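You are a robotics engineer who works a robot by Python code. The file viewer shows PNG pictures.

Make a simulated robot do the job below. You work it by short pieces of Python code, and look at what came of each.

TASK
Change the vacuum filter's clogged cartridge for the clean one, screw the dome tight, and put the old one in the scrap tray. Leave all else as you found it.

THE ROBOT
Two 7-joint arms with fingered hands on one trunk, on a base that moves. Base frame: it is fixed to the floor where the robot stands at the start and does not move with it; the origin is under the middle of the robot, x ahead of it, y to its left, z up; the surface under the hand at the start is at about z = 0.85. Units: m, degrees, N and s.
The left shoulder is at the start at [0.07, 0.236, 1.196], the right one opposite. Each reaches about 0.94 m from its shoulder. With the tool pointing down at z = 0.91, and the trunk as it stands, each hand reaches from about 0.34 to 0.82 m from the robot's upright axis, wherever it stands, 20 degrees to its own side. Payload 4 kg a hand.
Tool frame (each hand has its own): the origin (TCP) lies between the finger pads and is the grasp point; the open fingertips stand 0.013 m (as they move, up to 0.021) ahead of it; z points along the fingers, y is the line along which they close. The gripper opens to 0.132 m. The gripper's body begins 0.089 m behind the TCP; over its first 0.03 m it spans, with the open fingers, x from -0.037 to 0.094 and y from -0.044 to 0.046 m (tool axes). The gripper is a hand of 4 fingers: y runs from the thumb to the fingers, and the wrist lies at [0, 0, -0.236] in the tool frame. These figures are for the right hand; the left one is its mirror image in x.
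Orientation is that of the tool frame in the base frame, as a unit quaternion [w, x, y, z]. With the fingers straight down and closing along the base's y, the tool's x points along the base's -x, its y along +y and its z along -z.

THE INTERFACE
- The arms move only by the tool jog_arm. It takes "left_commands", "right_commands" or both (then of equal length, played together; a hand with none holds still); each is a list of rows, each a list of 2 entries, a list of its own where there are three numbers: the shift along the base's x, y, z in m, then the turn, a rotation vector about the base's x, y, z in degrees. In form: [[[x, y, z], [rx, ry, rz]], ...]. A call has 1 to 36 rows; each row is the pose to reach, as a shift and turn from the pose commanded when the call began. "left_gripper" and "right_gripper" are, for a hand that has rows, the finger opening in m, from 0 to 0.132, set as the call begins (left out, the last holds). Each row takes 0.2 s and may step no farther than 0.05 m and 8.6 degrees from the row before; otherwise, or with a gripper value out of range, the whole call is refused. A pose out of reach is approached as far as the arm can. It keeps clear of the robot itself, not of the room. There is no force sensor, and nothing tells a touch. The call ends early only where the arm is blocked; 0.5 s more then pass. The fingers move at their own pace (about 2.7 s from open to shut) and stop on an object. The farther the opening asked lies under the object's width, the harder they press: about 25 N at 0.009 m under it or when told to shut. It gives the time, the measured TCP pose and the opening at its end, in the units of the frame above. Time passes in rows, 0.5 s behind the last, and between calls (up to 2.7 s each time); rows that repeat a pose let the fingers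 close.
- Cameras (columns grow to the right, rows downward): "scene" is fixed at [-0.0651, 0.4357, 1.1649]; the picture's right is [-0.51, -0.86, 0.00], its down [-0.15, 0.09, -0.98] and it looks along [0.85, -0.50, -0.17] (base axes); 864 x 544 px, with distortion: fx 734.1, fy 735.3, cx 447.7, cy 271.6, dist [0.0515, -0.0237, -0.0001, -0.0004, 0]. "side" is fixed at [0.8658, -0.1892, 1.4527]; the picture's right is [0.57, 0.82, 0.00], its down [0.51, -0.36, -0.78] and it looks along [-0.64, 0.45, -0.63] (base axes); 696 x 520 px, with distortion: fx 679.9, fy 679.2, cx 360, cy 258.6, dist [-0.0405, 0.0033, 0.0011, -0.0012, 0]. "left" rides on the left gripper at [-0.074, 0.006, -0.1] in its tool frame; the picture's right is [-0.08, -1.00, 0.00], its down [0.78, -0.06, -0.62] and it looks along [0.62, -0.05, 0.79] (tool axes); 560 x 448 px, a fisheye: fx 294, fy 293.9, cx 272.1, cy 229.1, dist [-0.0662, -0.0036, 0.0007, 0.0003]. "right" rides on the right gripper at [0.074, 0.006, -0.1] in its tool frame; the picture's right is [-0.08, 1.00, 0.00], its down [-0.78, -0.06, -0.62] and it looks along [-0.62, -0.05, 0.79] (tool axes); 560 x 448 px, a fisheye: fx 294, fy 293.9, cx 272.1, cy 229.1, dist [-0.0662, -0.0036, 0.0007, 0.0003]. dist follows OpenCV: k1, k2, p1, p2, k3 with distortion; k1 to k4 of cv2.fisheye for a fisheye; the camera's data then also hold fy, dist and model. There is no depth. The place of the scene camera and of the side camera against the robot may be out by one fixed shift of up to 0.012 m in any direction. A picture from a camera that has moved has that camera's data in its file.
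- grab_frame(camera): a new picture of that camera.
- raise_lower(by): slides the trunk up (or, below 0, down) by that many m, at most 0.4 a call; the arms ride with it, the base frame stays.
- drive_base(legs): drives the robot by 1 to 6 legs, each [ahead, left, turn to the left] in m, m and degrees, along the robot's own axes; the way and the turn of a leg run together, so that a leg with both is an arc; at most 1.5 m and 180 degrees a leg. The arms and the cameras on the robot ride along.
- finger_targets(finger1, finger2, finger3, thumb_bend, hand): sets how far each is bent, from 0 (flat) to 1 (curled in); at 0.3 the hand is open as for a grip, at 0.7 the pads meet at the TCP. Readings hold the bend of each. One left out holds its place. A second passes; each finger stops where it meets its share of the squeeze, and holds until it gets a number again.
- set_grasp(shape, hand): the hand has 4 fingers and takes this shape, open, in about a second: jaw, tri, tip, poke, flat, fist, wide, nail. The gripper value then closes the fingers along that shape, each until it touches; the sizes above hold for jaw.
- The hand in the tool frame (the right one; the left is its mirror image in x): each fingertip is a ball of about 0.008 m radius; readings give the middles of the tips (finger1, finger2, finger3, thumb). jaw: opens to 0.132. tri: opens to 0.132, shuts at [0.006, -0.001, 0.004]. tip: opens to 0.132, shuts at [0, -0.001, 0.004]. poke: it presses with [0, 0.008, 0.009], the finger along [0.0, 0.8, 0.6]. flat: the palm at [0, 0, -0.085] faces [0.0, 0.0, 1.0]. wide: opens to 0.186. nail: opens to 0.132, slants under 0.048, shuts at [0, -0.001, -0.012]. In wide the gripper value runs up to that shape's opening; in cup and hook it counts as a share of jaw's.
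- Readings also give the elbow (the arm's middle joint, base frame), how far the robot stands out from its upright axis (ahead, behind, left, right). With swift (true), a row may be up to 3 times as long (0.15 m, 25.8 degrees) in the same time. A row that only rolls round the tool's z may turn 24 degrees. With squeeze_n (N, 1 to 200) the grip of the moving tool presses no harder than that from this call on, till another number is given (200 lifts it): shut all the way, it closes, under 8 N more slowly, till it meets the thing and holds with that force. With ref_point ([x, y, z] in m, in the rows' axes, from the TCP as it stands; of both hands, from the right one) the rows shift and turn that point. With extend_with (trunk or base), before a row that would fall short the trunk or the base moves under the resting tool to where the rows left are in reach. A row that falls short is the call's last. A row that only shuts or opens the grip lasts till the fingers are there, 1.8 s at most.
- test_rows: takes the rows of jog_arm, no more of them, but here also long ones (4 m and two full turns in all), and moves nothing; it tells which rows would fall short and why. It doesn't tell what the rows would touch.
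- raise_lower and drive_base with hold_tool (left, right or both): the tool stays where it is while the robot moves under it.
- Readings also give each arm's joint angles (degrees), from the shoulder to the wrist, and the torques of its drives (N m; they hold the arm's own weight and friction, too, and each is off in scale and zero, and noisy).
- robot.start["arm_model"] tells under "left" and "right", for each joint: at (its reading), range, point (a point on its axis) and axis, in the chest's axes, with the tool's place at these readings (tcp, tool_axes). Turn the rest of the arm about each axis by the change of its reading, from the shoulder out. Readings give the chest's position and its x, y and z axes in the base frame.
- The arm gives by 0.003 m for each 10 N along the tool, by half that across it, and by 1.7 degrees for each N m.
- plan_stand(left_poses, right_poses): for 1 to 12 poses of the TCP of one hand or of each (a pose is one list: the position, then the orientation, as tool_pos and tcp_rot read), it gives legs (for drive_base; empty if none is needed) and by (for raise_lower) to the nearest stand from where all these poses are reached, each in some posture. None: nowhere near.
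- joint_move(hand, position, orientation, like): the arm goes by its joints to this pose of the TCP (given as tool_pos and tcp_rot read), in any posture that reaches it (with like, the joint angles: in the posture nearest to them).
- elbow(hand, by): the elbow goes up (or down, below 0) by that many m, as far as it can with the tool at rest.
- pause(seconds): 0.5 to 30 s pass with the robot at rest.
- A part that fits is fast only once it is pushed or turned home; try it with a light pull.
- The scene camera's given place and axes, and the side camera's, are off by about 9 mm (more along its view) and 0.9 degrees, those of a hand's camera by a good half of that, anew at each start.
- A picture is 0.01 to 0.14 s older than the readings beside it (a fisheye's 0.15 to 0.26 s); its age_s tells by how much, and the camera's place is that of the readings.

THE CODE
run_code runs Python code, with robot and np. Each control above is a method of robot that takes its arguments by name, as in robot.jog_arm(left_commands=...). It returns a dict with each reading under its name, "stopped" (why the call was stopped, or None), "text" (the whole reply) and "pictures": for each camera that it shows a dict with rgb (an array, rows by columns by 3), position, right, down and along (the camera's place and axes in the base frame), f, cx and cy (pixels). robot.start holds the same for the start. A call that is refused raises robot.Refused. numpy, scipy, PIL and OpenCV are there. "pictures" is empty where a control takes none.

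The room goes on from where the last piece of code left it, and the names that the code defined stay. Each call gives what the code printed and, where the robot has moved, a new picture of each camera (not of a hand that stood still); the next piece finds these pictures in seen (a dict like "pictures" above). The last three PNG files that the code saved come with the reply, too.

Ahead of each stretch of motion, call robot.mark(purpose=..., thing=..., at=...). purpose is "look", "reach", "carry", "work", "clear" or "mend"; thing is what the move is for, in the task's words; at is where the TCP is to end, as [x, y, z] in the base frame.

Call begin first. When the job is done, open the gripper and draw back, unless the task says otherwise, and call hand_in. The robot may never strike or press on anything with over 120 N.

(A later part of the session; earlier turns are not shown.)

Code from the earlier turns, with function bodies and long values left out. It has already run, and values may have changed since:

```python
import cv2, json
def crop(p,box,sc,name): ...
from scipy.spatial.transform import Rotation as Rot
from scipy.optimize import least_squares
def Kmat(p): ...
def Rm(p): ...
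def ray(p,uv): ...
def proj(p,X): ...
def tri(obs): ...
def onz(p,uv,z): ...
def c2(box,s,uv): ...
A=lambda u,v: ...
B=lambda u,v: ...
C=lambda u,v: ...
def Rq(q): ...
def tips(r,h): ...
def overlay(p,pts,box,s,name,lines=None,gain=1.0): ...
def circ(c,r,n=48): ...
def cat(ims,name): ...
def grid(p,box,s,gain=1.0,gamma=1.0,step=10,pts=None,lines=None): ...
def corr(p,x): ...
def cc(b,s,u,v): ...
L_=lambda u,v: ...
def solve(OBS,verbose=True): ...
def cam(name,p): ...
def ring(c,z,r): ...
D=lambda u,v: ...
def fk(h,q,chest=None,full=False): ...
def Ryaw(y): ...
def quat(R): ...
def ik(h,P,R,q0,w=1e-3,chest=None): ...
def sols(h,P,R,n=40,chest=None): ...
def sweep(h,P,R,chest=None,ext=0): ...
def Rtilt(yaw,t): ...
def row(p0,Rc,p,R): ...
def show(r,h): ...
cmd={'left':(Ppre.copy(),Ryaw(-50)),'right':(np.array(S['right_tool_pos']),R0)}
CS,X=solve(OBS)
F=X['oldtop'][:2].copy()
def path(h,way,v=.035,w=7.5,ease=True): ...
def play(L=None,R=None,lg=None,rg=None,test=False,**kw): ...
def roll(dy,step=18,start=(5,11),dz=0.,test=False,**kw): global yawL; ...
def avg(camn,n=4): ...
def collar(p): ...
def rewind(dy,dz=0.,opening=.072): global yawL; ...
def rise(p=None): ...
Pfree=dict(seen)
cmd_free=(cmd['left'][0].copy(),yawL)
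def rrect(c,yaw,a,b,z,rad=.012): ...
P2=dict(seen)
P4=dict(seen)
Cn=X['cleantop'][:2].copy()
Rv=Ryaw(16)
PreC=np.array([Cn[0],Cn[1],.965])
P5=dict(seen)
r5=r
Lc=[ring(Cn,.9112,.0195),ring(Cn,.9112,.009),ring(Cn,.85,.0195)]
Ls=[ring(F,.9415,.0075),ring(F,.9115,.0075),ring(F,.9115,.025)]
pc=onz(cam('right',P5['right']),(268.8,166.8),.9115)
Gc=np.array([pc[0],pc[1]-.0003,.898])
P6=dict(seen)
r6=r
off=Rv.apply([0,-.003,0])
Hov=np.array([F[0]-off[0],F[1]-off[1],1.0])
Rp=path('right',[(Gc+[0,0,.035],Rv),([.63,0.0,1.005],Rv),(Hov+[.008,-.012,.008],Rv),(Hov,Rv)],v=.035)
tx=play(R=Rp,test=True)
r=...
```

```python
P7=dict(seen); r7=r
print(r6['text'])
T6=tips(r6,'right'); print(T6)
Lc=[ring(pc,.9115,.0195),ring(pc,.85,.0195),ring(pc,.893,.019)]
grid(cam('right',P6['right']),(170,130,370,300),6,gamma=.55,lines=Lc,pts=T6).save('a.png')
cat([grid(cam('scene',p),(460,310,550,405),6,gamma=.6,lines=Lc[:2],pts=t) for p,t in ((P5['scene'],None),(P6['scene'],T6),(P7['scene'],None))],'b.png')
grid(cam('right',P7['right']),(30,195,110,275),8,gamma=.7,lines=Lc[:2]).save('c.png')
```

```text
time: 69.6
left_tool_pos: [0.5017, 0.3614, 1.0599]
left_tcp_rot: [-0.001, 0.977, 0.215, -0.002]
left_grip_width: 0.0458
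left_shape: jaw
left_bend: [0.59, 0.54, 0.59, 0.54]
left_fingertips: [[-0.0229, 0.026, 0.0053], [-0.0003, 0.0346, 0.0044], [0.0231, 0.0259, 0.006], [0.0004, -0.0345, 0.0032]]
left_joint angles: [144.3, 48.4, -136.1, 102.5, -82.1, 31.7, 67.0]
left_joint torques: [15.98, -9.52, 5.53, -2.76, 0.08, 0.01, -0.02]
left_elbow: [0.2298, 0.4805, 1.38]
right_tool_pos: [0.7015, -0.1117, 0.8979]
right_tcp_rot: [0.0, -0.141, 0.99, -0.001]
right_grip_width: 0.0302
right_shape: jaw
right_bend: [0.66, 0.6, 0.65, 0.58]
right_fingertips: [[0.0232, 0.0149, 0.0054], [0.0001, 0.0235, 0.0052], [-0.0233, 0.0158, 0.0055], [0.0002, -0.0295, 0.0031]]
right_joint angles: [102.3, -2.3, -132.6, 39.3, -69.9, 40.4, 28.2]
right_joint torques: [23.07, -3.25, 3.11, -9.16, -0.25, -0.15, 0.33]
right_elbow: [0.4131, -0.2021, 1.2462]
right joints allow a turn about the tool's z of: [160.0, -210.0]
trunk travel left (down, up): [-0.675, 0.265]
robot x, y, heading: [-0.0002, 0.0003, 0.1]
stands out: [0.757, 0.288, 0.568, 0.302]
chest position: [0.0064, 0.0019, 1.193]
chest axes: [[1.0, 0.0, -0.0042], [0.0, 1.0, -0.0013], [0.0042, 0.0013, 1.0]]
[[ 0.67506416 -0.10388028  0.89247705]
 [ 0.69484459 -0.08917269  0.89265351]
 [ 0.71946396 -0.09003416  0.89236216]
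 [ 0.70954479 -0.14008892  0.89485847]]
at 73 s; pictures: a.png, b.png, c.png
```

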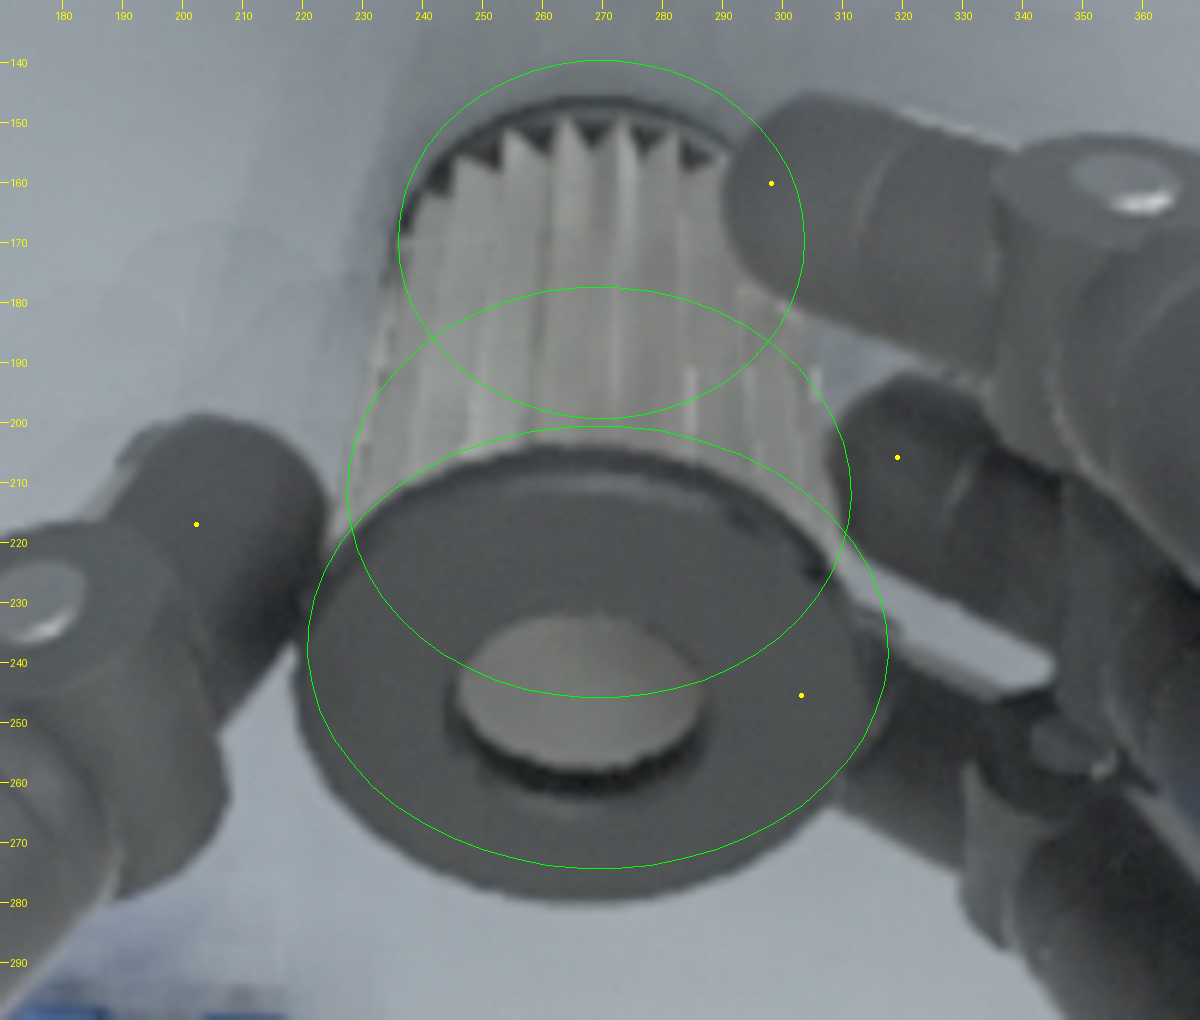

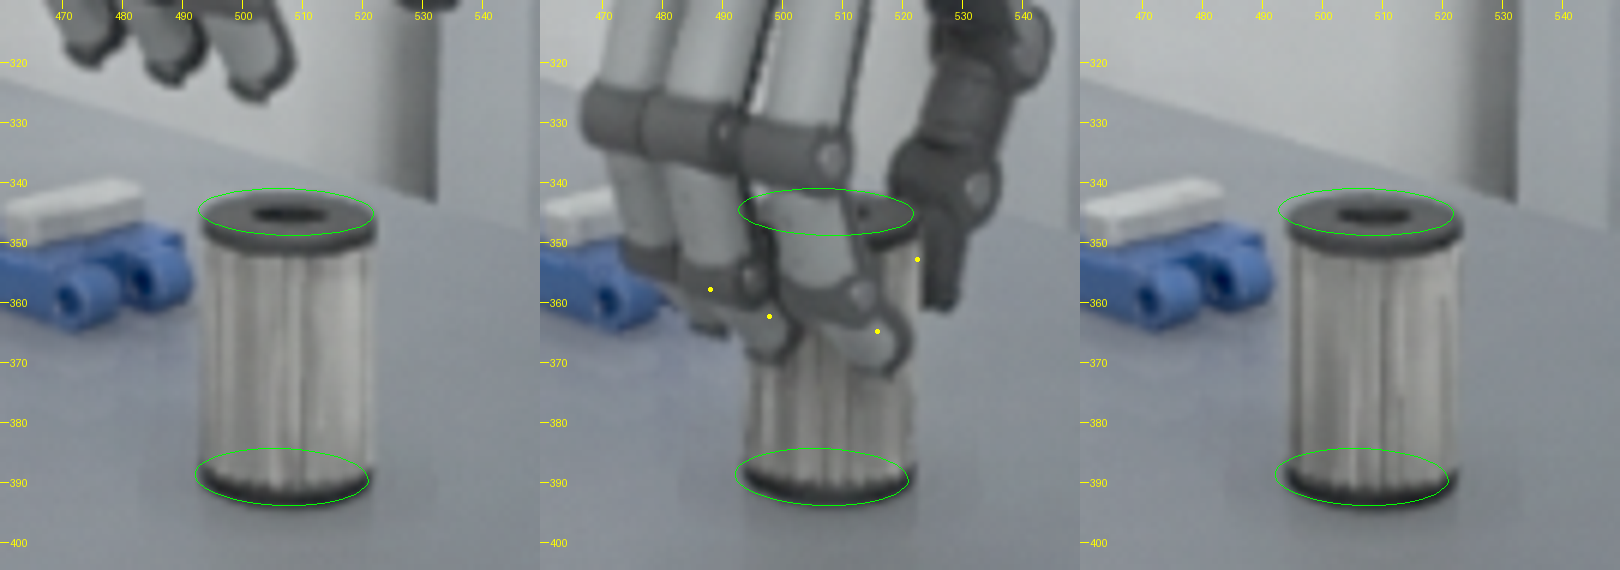

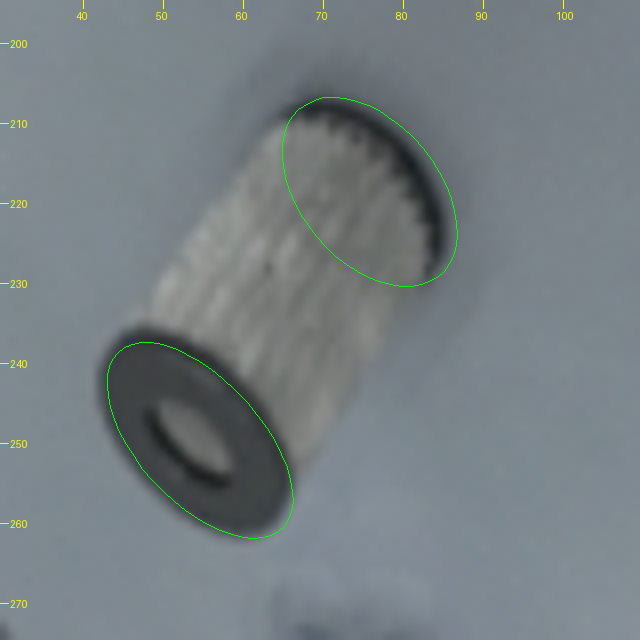

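```python
def toolcam(name,p,r):
    """corrected camera expressed in the tool frame"""
    q=cam(name,p); R=Rq(r[name+'_tcp_rot']).inv(); t=np.array(r[name+'_tool_pos'])
    o=dict(q); o['position']=R.apply(q['position']-t)
    for k in('right','down','along'): o[k]=R.apply(q[k])
    return o
def nominal_toolcam(name,p):
    m=1 if name=='right' else -1
    o=dict(p); o['position']=np.array([.074*m,.006,-.1]); return o
tc6=toolcam('right',P6['right'],r6); tc5=toolcam('right',P5['right'],r5); tc7=toolcam('right',P7['right'],r7)
for t in(tc5,tc6,tc7): print(np.round(t['position'],4),np.round(t['along'],4))
def fitcirc(c,pts,z0,rad=None,fixz=False):
    def res(x):
        z=z0 if fixz else x[2]; P=np.array([onz(c,uv,z) for uv in pts]); return (np.linalg.norm(P[:,:2]-x[:2],axis=1)-(x[2] if fixz else rad))*1000
    P=np.array([onz(c,uv,z0) for uv in pts]); s=least_squares(res,np.r_[P[:,:2].mean(0),.02 if fixz else z0],x_scale=.001); return np.round(s.x,4),np.round(s.fun,2)
E=lambda u,v:c2((170,130),6,(u,v))
top6=[E(293,690),E(335,790),E(440,873),E(590,906),E(740,872),E(835,795),E(862,690),E(580,477)]
print('top in tool at grip',fitcirc(tc6,top6,-.0135,fixz=True))
E=lambda u,v:c2((220,95),8,(u,v))
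top5=[E(128,575),E(165,700),E(265,785),E(395,813),E(520,787),E(620,700),E(659,575),E(395,333),E(230,385),E(560,385)]
x5=fitcirc(tc5,top5,.9649-.9115,fixz=True); print('top in tool at hover',x5)
print('cmd-based',PreC+Rv.apply([x5[0][0],x5[0][1],.0535]),'reading-based',fitcirc(cam('right',P5['right']),top5,.9115,fixz=True))
print('grip reading-based',fitcirc(cam('right',P6['right']),top6,.9115,fixz=True))
print('now',tri([(cam('scene',P7['scene']),(508.6,345.4)),(cam('right',P7['right']),(53.6,249.6))]))
```

```text
[ 0.076   0.0064 -0.102 ] [-0.6217 -0.049   0.7817]
[ 0.0744  0.0083 -0.1026] [-0.6211 -0.05    0.7821]
[ 0.076   0.0073 -0.1019] [-0.6213 -0.0503  0.7819]
top in tool at grip (array([-0.0065, -0.0006,  0.0196]), array([ 0.26, -0.3 , -0.21,  0.18,  0.19,  0.15, -0.39,  0.12]))
top in tool at hover (array([-0.0013, -0.0014,  0.0199]), array([-0.29, -0.02,  0.13,  0.08,  0.21, -0.16, -0.29,  0.22, -0.01,
        0.13]))
cmd-based [ 0.70414751 -0.111293    0.9115    ] reading-based (array([ 0.7043, -0.1101,  0.0199]), array([-0.3 , -0.01,  0.14,  0.08,  0.2 , -0.17, -0.28,  0.22, -0.03,
        0.15]))
grip reading-based (array([ 0.7078, -0.1105,  0.0196]), array([ 0.25, -0.3 , -0.19,  0.18,  0.18,  0.14, -0.38,  0.12]))
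now (array([ 0.7053079 , -0.11322825,  0.9098598 ]), [0.0002, 0.0002])
at 73 s; pictures: none, as the robot has not moved
```

```python
TCAM={'right':np.mean([tc5['position'],tc6['position'],tc7['position']],0)}
Gc=np.array([.7065,-.1125,.893])
Rp=path('right',[([.69,-.088,.975],Rv),(Gc+[0,0,.045],Rv)],v=.035,ease=False)
Rp=[(cmd['right'][0]+[.007,-.01,0],Rv)]+Rp+[(Gc+[0,0,d],Rv) for d in (.025,.011,.003,0)]
print(len(Rp))
robot.mark(purpose='mend',thing='clean cartridge',at=[float(v) for v in Gc])
r=play(R=Rp,rg=.07,squeeze_n=200)
```

```text
14
t 76.9 right pos [0.7079, -0.1146, 0.8936] yaw 16.2 z [ 0.    -0.002 -1.   ] w 0.0695 stop None
   q [103.5, -2.8, -138.4, 41.2, -64.0, 44.6, 32.7] tau [23.63, -2.74, 3.12, -9.69, -0.29, -0.1, 0.36] bend [0.49, 0.49, 0.49, 0.49]
at 77 s; pictures: scene, right, side
```

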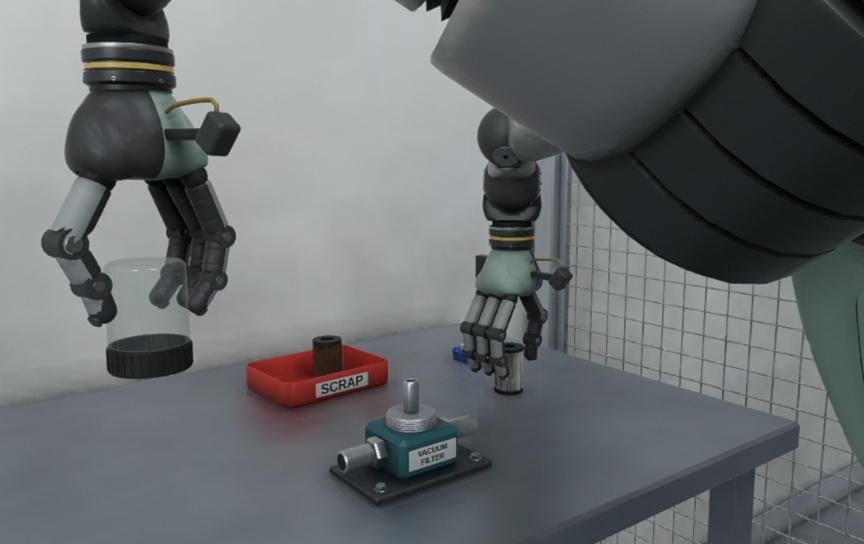

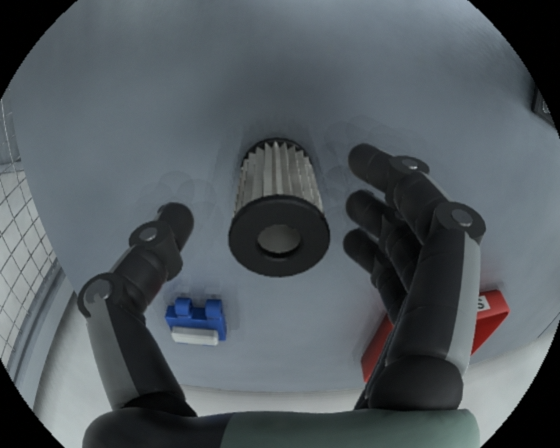

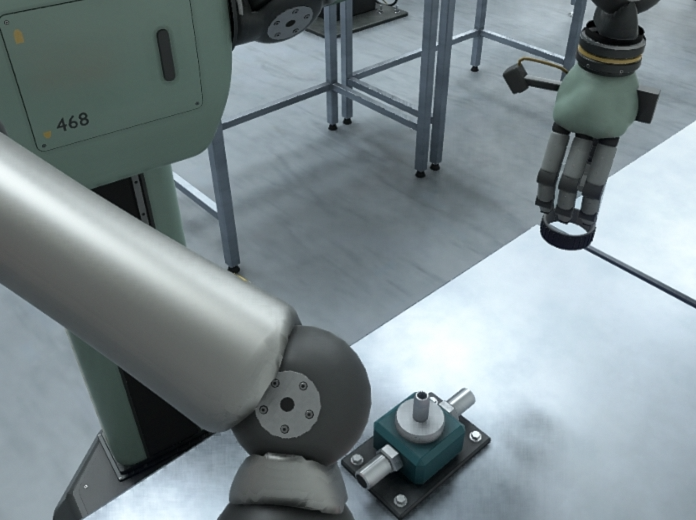

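```python
P8=dict(seen); r8=r
def tcam(p):
    o=dict(p); o['position']=TCAM['right']
    for k in('right','down','along'): o[k]=tc6[k]
    return o
from scipy.ndimage import map_coordinates
def edgefit(c,x0,z,rad,angs,sign=1,win=.003,it=3,free_r=True):
    """fit a horizontal circle (plane z) to dark-inside edges"""
    g=cv2.GaussianBlur(c['rgb'].astype(np.float32).mean(2),(0,0),.7); x=np.array(x0,float); rr=rad
    for _ in range(it):
        pts=[]
        for a in np.radians(angs):
            s=np.linspace(rr-win,rr+win,61); P=np.c_[x[0]+s*np.cos(a),x[1]+s*np.sin(a),np.full(61,z)]; uv=proj(c,P)
            v=map_coordinates(g,[uv[:,1],uv[:,0]],order=1); d=np.convolve(sign*np.gradient(v),np.ones(5)/5,'same'); pts.append(P[np.argmax(d),:2])
        pts=np.array(pts)
        s=least_squares(lambda y:(np.linalg.norm(pts-y[:2],axis=1)-(y[2] if free_r else rad))*1000,np.r_[x,rr],loss='soft_l1',f_scale=.3,x_scale=.001)
        x=s.x[:2]; rr=s.x[2] if free_r else rad; win=max(win*.6,.0012)
    return np.round(x,4),round(float(rr),4),round(float(np.abs(s.fun).mean()),2)
c8=tcam(P8['right'])
zt=.8936-.9115
g0=onz(c8,(279,238),zt); print(g0)
e=edgefit(c8,g0[:2],zt,.0198,np.arange(75,286,10)); print(e)
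grid(c8,(200,125,360,290),6,gamma=.6,lines=[circ([*e[0],zt],e[1]),circ([*e[0],zt+.0615],e[1]),circ([*e[0],zt],.0088)]).save('a.png')
```

```text
[ 0.00401434  0.00413791 -0.0179    ]
(array([0.002, 0.004]), 0.0195, 0.12)
at 77 s; pictures: a.png
```

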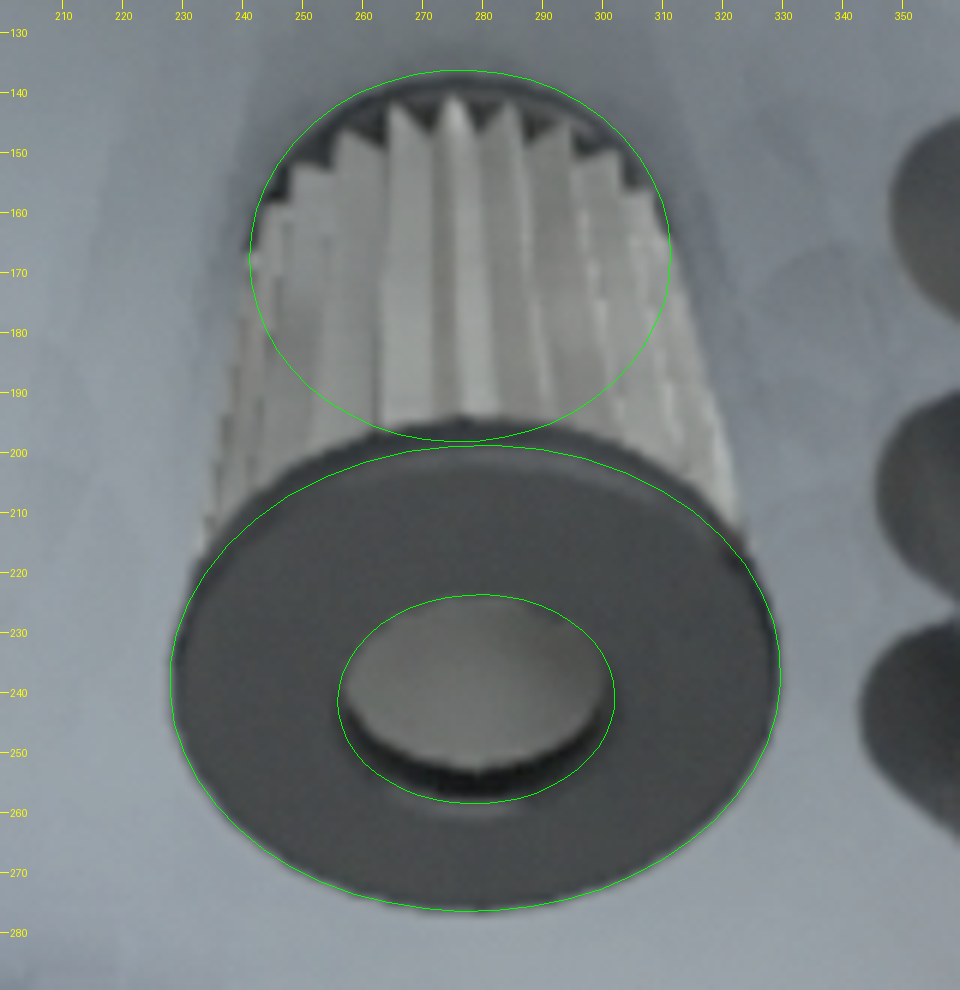

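```python
Gc=Gc+Rv.apply([.0018,.004,0])
r=play(R=[(Gc,Rv)]*7,rg=.028); print(r['right_fingertips'])
r=play(R=[(Gc+[0,0,d],Rv) for d in (.003,.01,.02,.03)]); print(r['right_fingertips'])
```

```text
t 78.8 right pos [0.7035, -0.1113, 0.8956] yaw 16.2 z [ 0.    -0.002 -1.   ] w 0.0294 stop None
   q [103.7, -2.8, -137.7, 41.9, -64.3, 44.1, 33.0] tau [22.69, -3.28, 3.0, -9.34, -0.2, -0.07, 0.34] bend [0.65, 0.58, 0.65, 0.61]
[[0.0231, 0.0172, 0.0039], [0.0003, 0.0275, 0.0057], [-0.0228, 0.0171, 0.0037], [-0.0005, -0.0215, 0.0018]]
t 80.2 right pos [0.7053, -0.1108, 0.9253] yaw 16.2 z [ 0.    -0.002 -1.   ] w 0.0295 stop None
   q [106.5, -3.4, -138.4, 41.6, -66.3, 46.8, 31.9] tau [22.93, -3.32, 2.75, -10.33, -0.23, -0.09, 0.36] bend [0.63, 0.59, 0.63, 0.61]
[[0.0228, 0.0204, 0.0048], [0.0001, 0.0265, 0.006], [-0.0233, 0.0196, 0.0054], [-0.0001, -0.0255, 0.0042]]
at 80 s; pictures: scene, right, side
```

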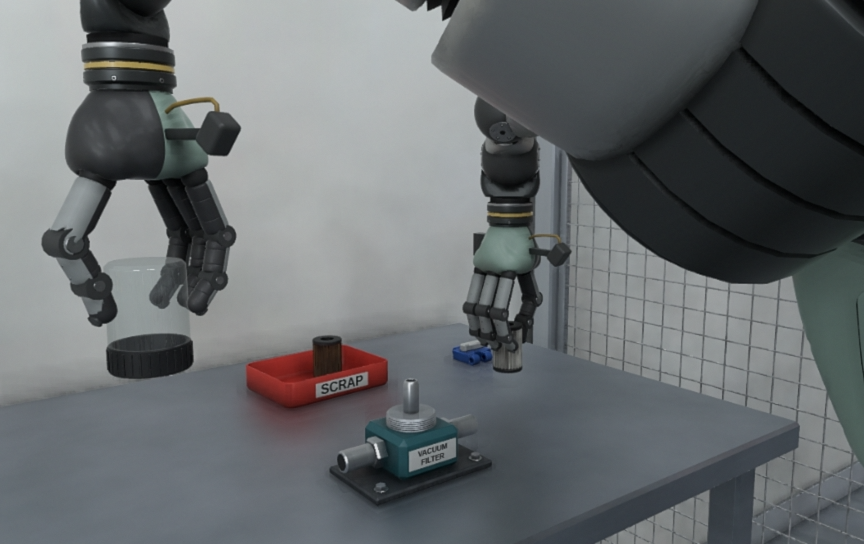

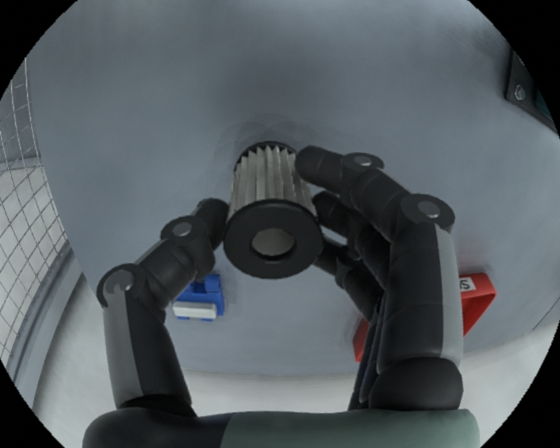

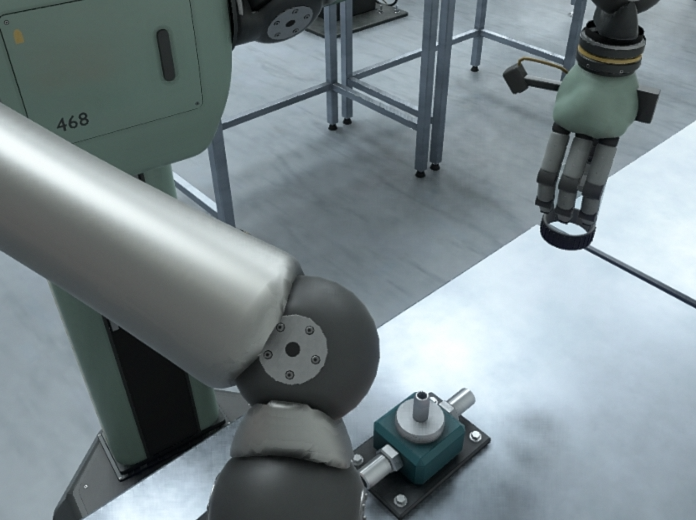

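```python
P9=dict(seen); c9=tcam(P9['right']); zt=-.016
e=edgefit(c9,[0,0],zt,.0195,np.arange(135,226,6).tolist()+[250,260,270,280]); print(e)
Hov=np.array([F[0],F[1],.998])-Rv.apply([-.001,.0005,0])
Rp=path('right',[([.63,0.0,1.003],Rv),(Hov+[.008,-.012,.006],Rv),(Hov,Rv)],v=.033)
robot.mark(purpose='carry',thing='clean cartridge',at=[float(Hov[0]),float(Hov[1]),.957])
r=play(R=Rp); print(r['right_fingertips'])
```

```text
(array([-0.0012,  0.001 ]), 0.0196, 0.15)
t 83.7 right pos [0.5476, 0.116, 0.9992] yaw 16.2 z [ 0.    -0.002 -1.   ] w 0.0281 stop None
   q [119.3, -14.3, -115.8, 64.9, -71.9, 39.3, 62.8] tau [18.29, 3.71, 4.73, -8.7, -0.24, -0.15, 0.37] bend [0.64, 0.59, 0.63, 0.62]
[[0.0228, 0.0192, 0.0055], [0.0001, 0.0265, 0.006], [-0.0234, 0.0189, 0.0051], [0.0003, -0.0244, 0.0044]]
at 84 s; pictures: scene, right, side
```

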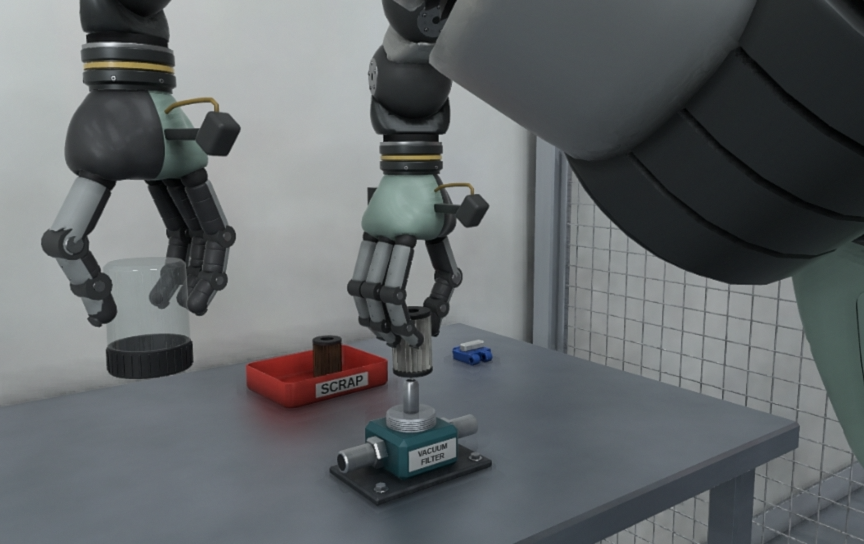

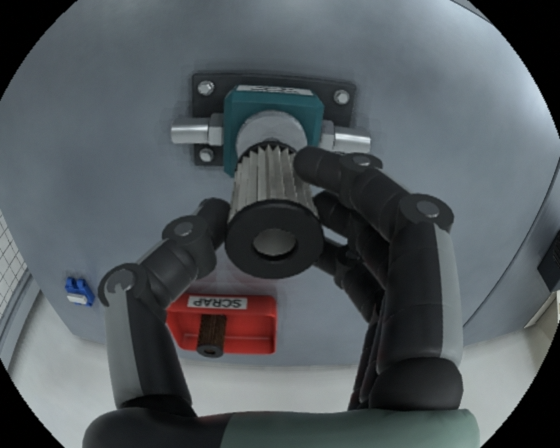

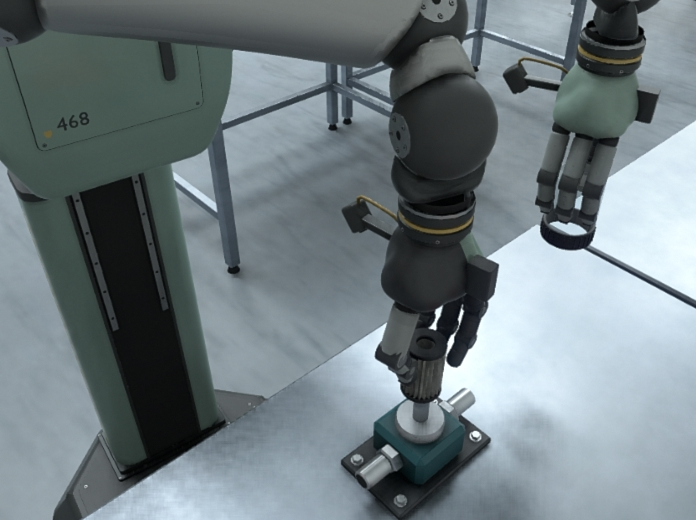

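```python
PA=dict(seen); rA=r
As,Ad,Al,Ar=avg('scene'),avg('side'),avg('left'),avg('right')
zb=.9537
Ls=[ring(F,zb,.0195),ring(F,zb+.0615,.0195),ring(F,zb+.0615,.0088),ring(F,.9435,.006),ring(F,.9115,.025)]
cat([grid(cam('scene',As),(380,300,445,430),8,gamma=.7,lines=Ls),grid(cam('side',Ad),(390,320,455,450),8,gamma=.7,lines=Ls)],'a.png')
grid(cam('left',Al),(0,40,130,160),8,gamma=.7,lines=Ls).save('b.png')
grid(cam('right',Ar),(200,90,350,290),5,gamma=.7,lines=Ls+[ring(F,.9,.025)],pts=[X['b--'],X['b-+']]).save('c.png')
```

```text
at 84 s; pictures: a.png, b.png, c.png
```

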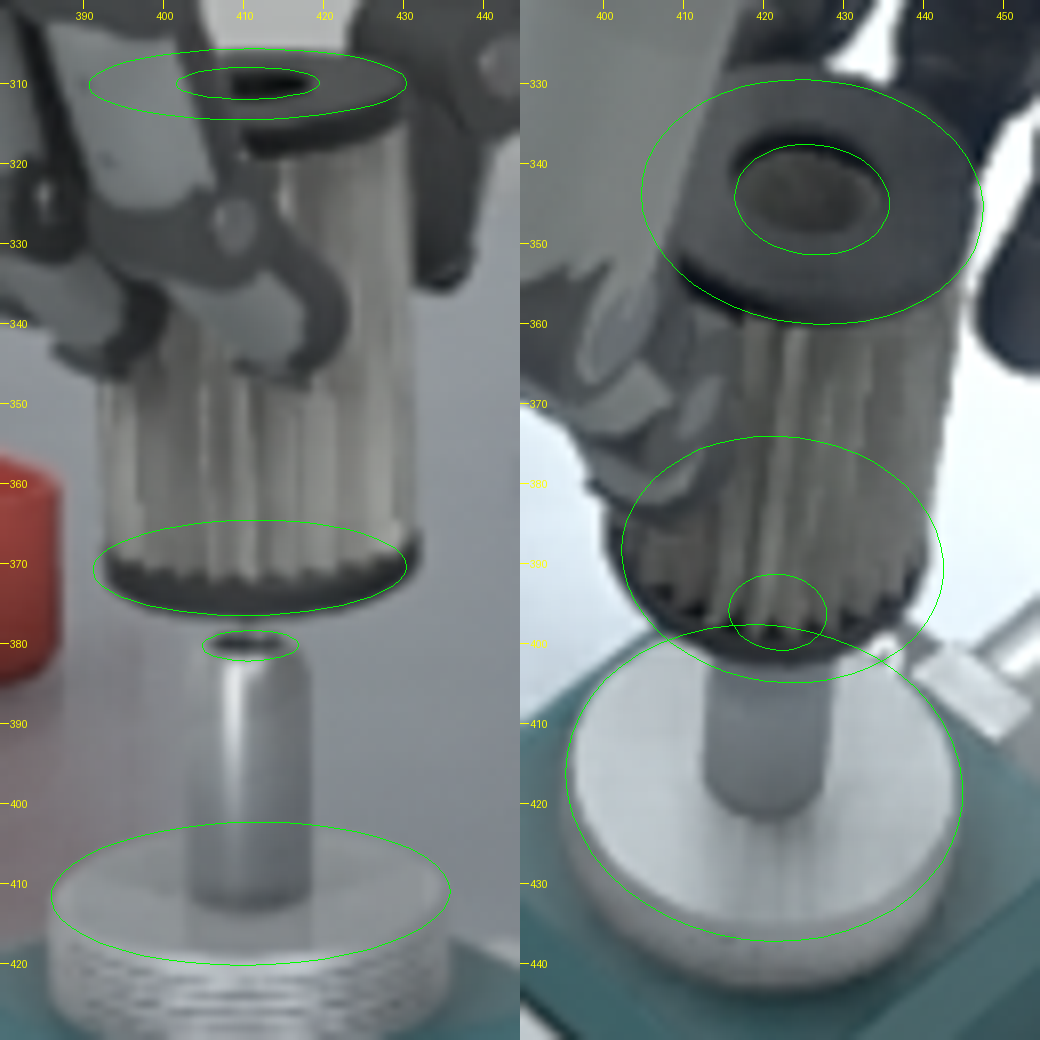

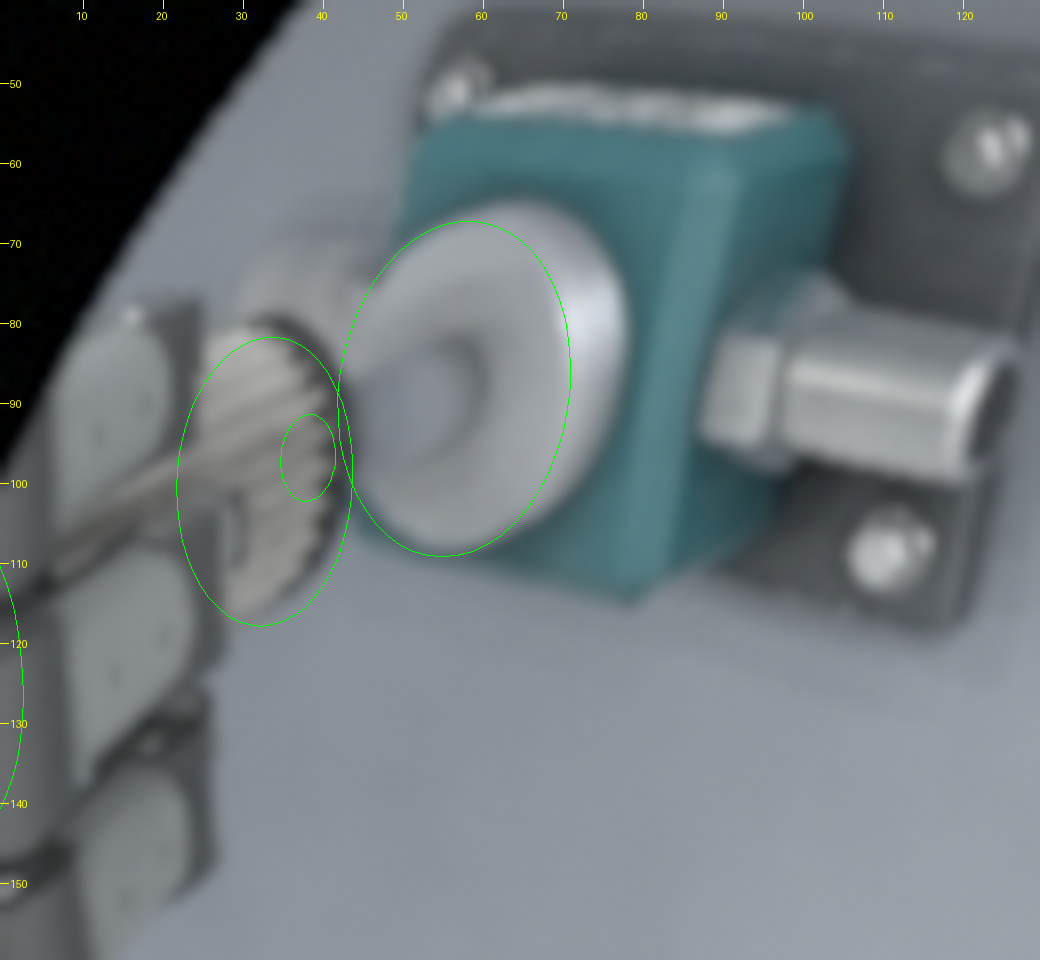

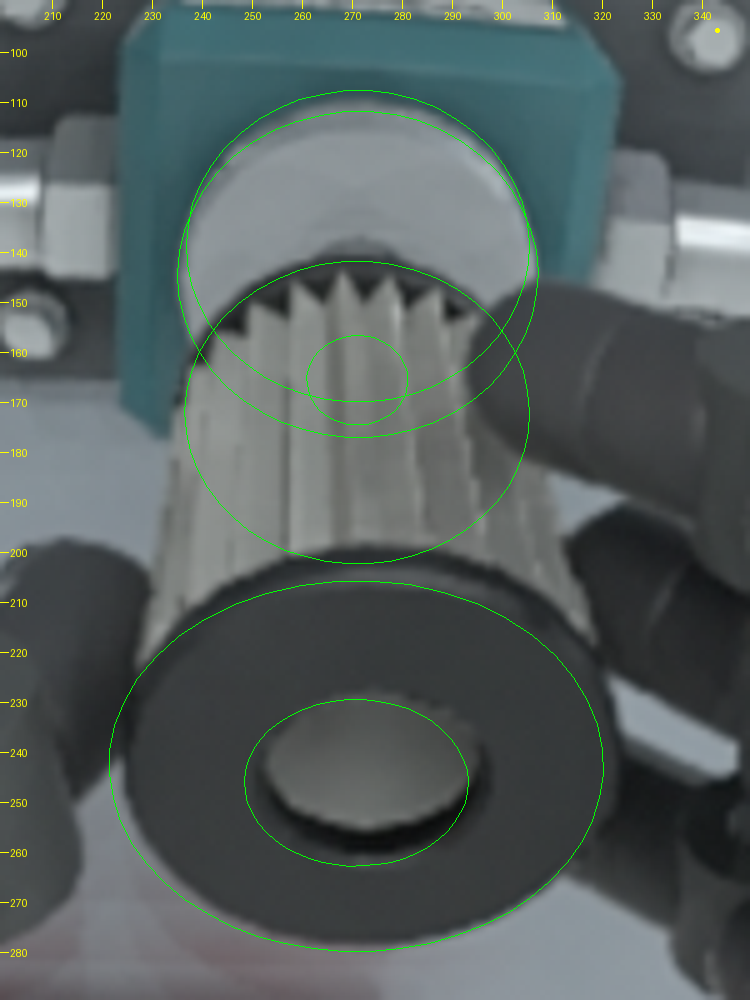

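```python
Ri=Rot.from_rotvec(np.radians(1.2)*np.array([np.cos(np.radians(16)),np.sin(np.radians(16)),0]))
Rv2=Ri*Rv
bot=Hov+[0,0,-.0455]
H2=bot+[.002,.0009,0]+Ri.apply([0,0,.0455])
robot.mark(purpose='work',thing='clean cartridge',at=[float(H2[0]),float(H2[1]),.955])
r=play(R=[(H2+[0,0,-d],Rv2) for d in (.001,.004,.008,.012,.016,.020)]); print(r['right_fingertips'])
```

```text
t 85.4 right pos [0.5502, 0.1148, 0.9792] yaw 16.3 z [-0.009  0.019 -1.   ] w 0.0294 stop None
   q [116.7, -12.9, -115.5, 65.9, -70.1, 36.9, 63.5] tau [18.62, 3.34, 4.76, -8.29, -0.12, -0.18, 0.31] bend [0.63, 0.59, 0.63, 0.61]
[[0.0233, 0.0194, 0.0047], [-0.0006, 0.0268, 0.0049], [-0.023, 0.02, 0.0051], [-0.0001, -0.0251, 0.0036]]
at 85 s; pictures: scene, right, side
```

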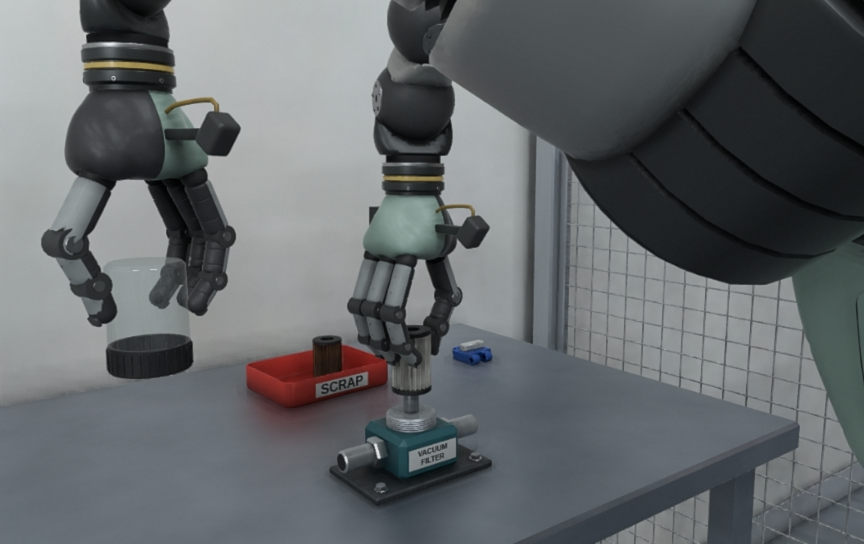

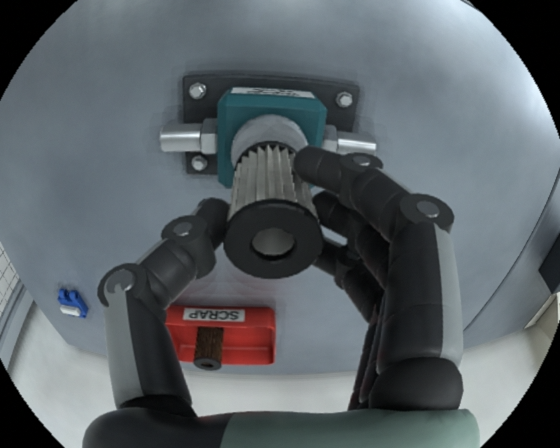

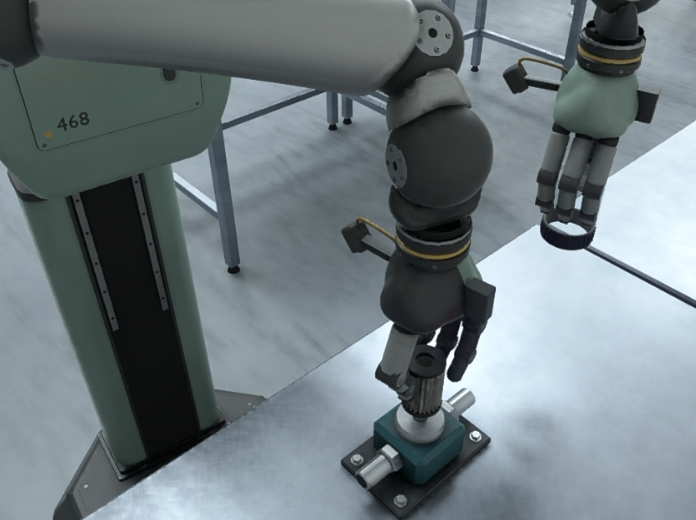

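```python
r=play(R=[(H2+[0,0,-d],Rv2) for d in (.024,.030,.036,.040,.043,.045)]); print(r['right_fingertips'])
Ls=[ring(F,.9115,.0195),ring(F,.9735,.0195),ring(F,.9735,.0088)]
As,Ad=avg('scene',3),avg('side',3)
cat([grid(cam('scene',As),(380,335,445,435),7,gamma=.7,lines=Ls),grid(cam('scene',P2['scene']),(380,335,445,435),7,gamma=.7,lines=Ls),grid(cam('side',Ad),(390,350,455,450),7,gamma=.7,lines=Ls)],'a.png')
```

```text
t 87.1 right pos [0.5491, 0.1153, 0.9558] yaw 16.2 z [-0.003  0.022 -1.   ] w 0.029 stop None
   q [114.3, -12.8, -115.8, 66.4, -68.9, 34.3, 64.3] tau [17.15, 1.69, 4.61, -7.3, -0.17, -0.03, 0.33] bend [0.64, 0.59, 0.63, 0.61]
[[0.0232, 0.0187, 0.0051], [0.0002, 0.0257, 0.0057], [-0.023, 0.02, 0.0051], [0.0005, -0.0248, 0.0039]]
at 87 s; pictures: scene, right, side, a.png
```

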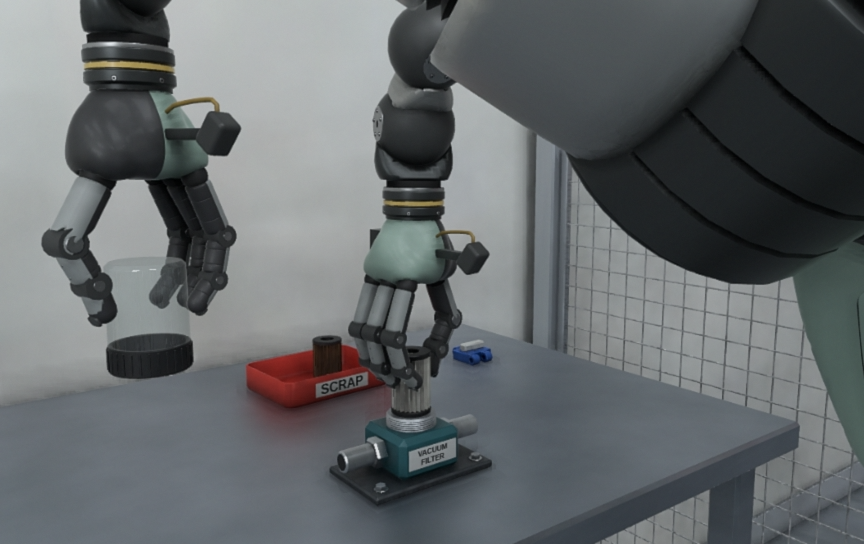

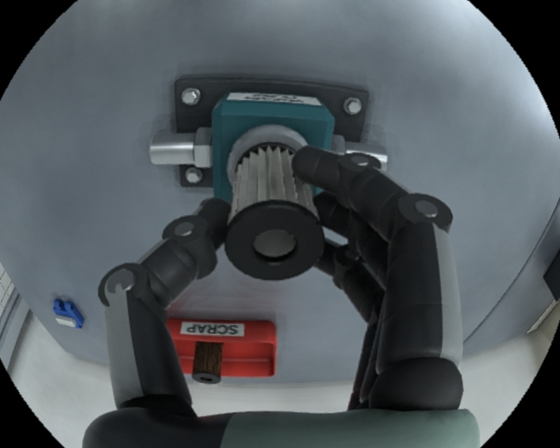

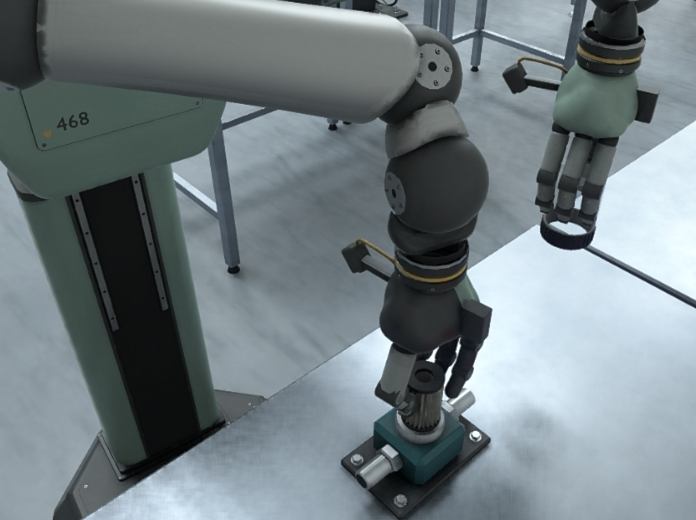

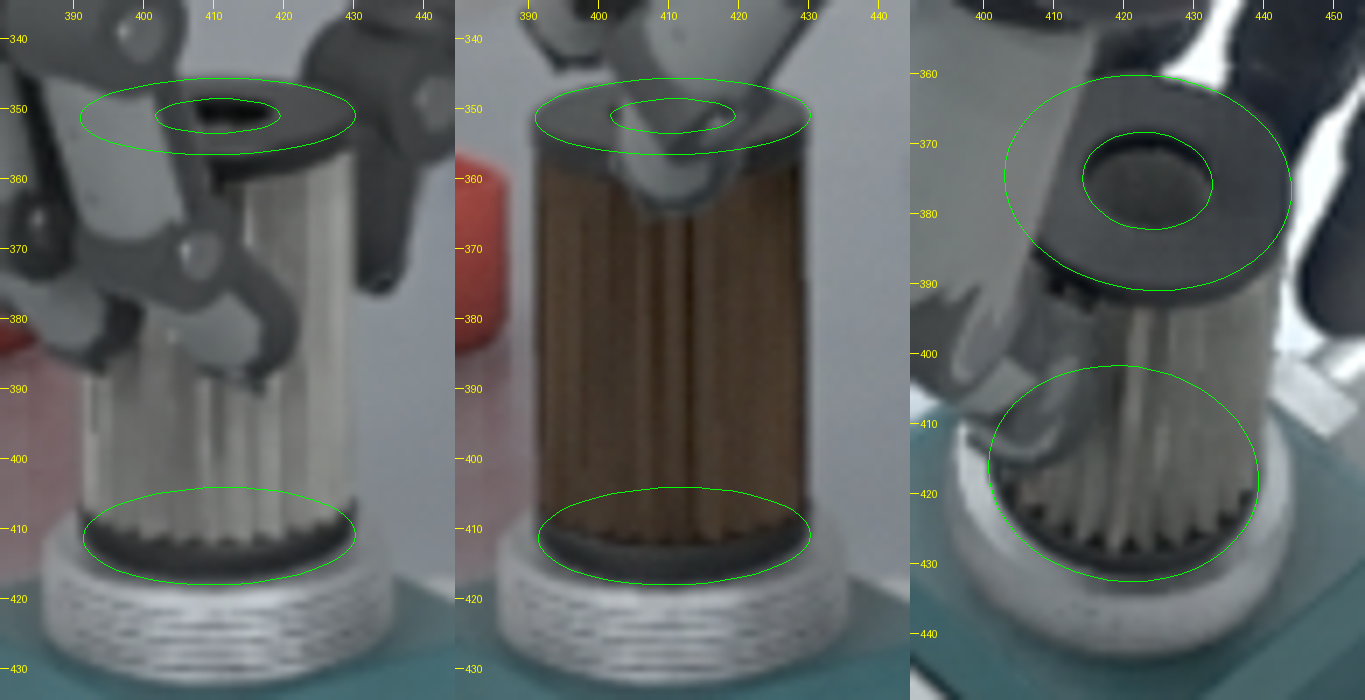

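```python
Al=avg('left',2)
cat([grid(p,(190,120,370,330),3.5,gamma=.7,step=20) for p in (Pfree['left'],Al)],'a.png')
Rest=np.array([.53,-.14,1.07]); pr=cmd['right'][0]
Rp=path('right',[(pr+[0,0,.058],Rv),(Rest,Rv)],v=.035)
HovD=np.array([cmd_free[0][0],cmd_free[0][1],1.045])
Lp=[cmd['left']]*5+path('left',[(HovD+[-.004,.02,.008],Ryaw(267)),(HovD,Ryaw(275))],v=.032,w=7.3)
print(len(Lp),len(Rp))
tx=play(L=Lp,R=Rp,test=True); print(tx)
if tx.startswith('every'):
    robot.mark(purpose='clear',thing='clean cartridge',at=[float(v) for v in Rest])
    r=play(R=[cmd['right']],rg=.065)
    if r['right_grip_width']>.05:
        robot.mark(purpose='carry',thing='dome',at=[float(HovD[0]),float(HovD[1]),.959])
        r=play(L=Lp,R=Rp); yawL=275.
```

```text
17 11
every row is in reach
left fingertips at the last pose, as now bent (base frame): [[0.577, 0.097, 1.039], [0.583, 0.12, 1.04], [0.573, 0.142, 1.04], [0.514, 0.114, 1.042]]
right fingertips at the last pose, as now bent (base frame): [[0.503, -0.129, 1.066], [0.523, -0.116, 1.065], [0.547, -0.115, 1.066], [0.537, -0.164, 1.067]]
t 88.7 right pos [0.5497, 0.1159, 0.955] yaw 16.2 z [-0.005  0.021 -1.   ] w 0.0647 stop None
   q [114.2, -12.8, -115.8, 66.5, -68.9, 34.2, 64.3] tau [18.89, 2.22, 5.05, -8.28, -0.21, -0.08, 0.33] bend [0.51, 0.5, 0.51, 0.5]
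t 93.3 left pos [0.5489, 0.117, 1.0441] yaw -85.1 z [ 0.001 -0.001 -1.   ] w 0.0458 stop None
   q [128.8, 20.2, -118.9, 93.9, -73.7, 34.8, 164.6] tau [20.06, 1.04, 5.06, -3.8, 0.1, 0.05, -0.04] bend [0.59, 0.54, 0.59, 0.54]
t 93.3 right pos [0.5299, -0.1406, 1.072] yaw 15.9 z [-0.002 -0.002 -1.   ] w 0.065 stop None
   q [134.7, 23.2, -121.3, 98.2, -73.4, 38.3, 53.3] tau [16.25, -6.1, 5.63, -8.82, -0.21, -0.12, 0.35] bend [0.51, 0.5, 0.51, 0.5]
at 93 s; pictures: scene, right, left, side, a.png
```

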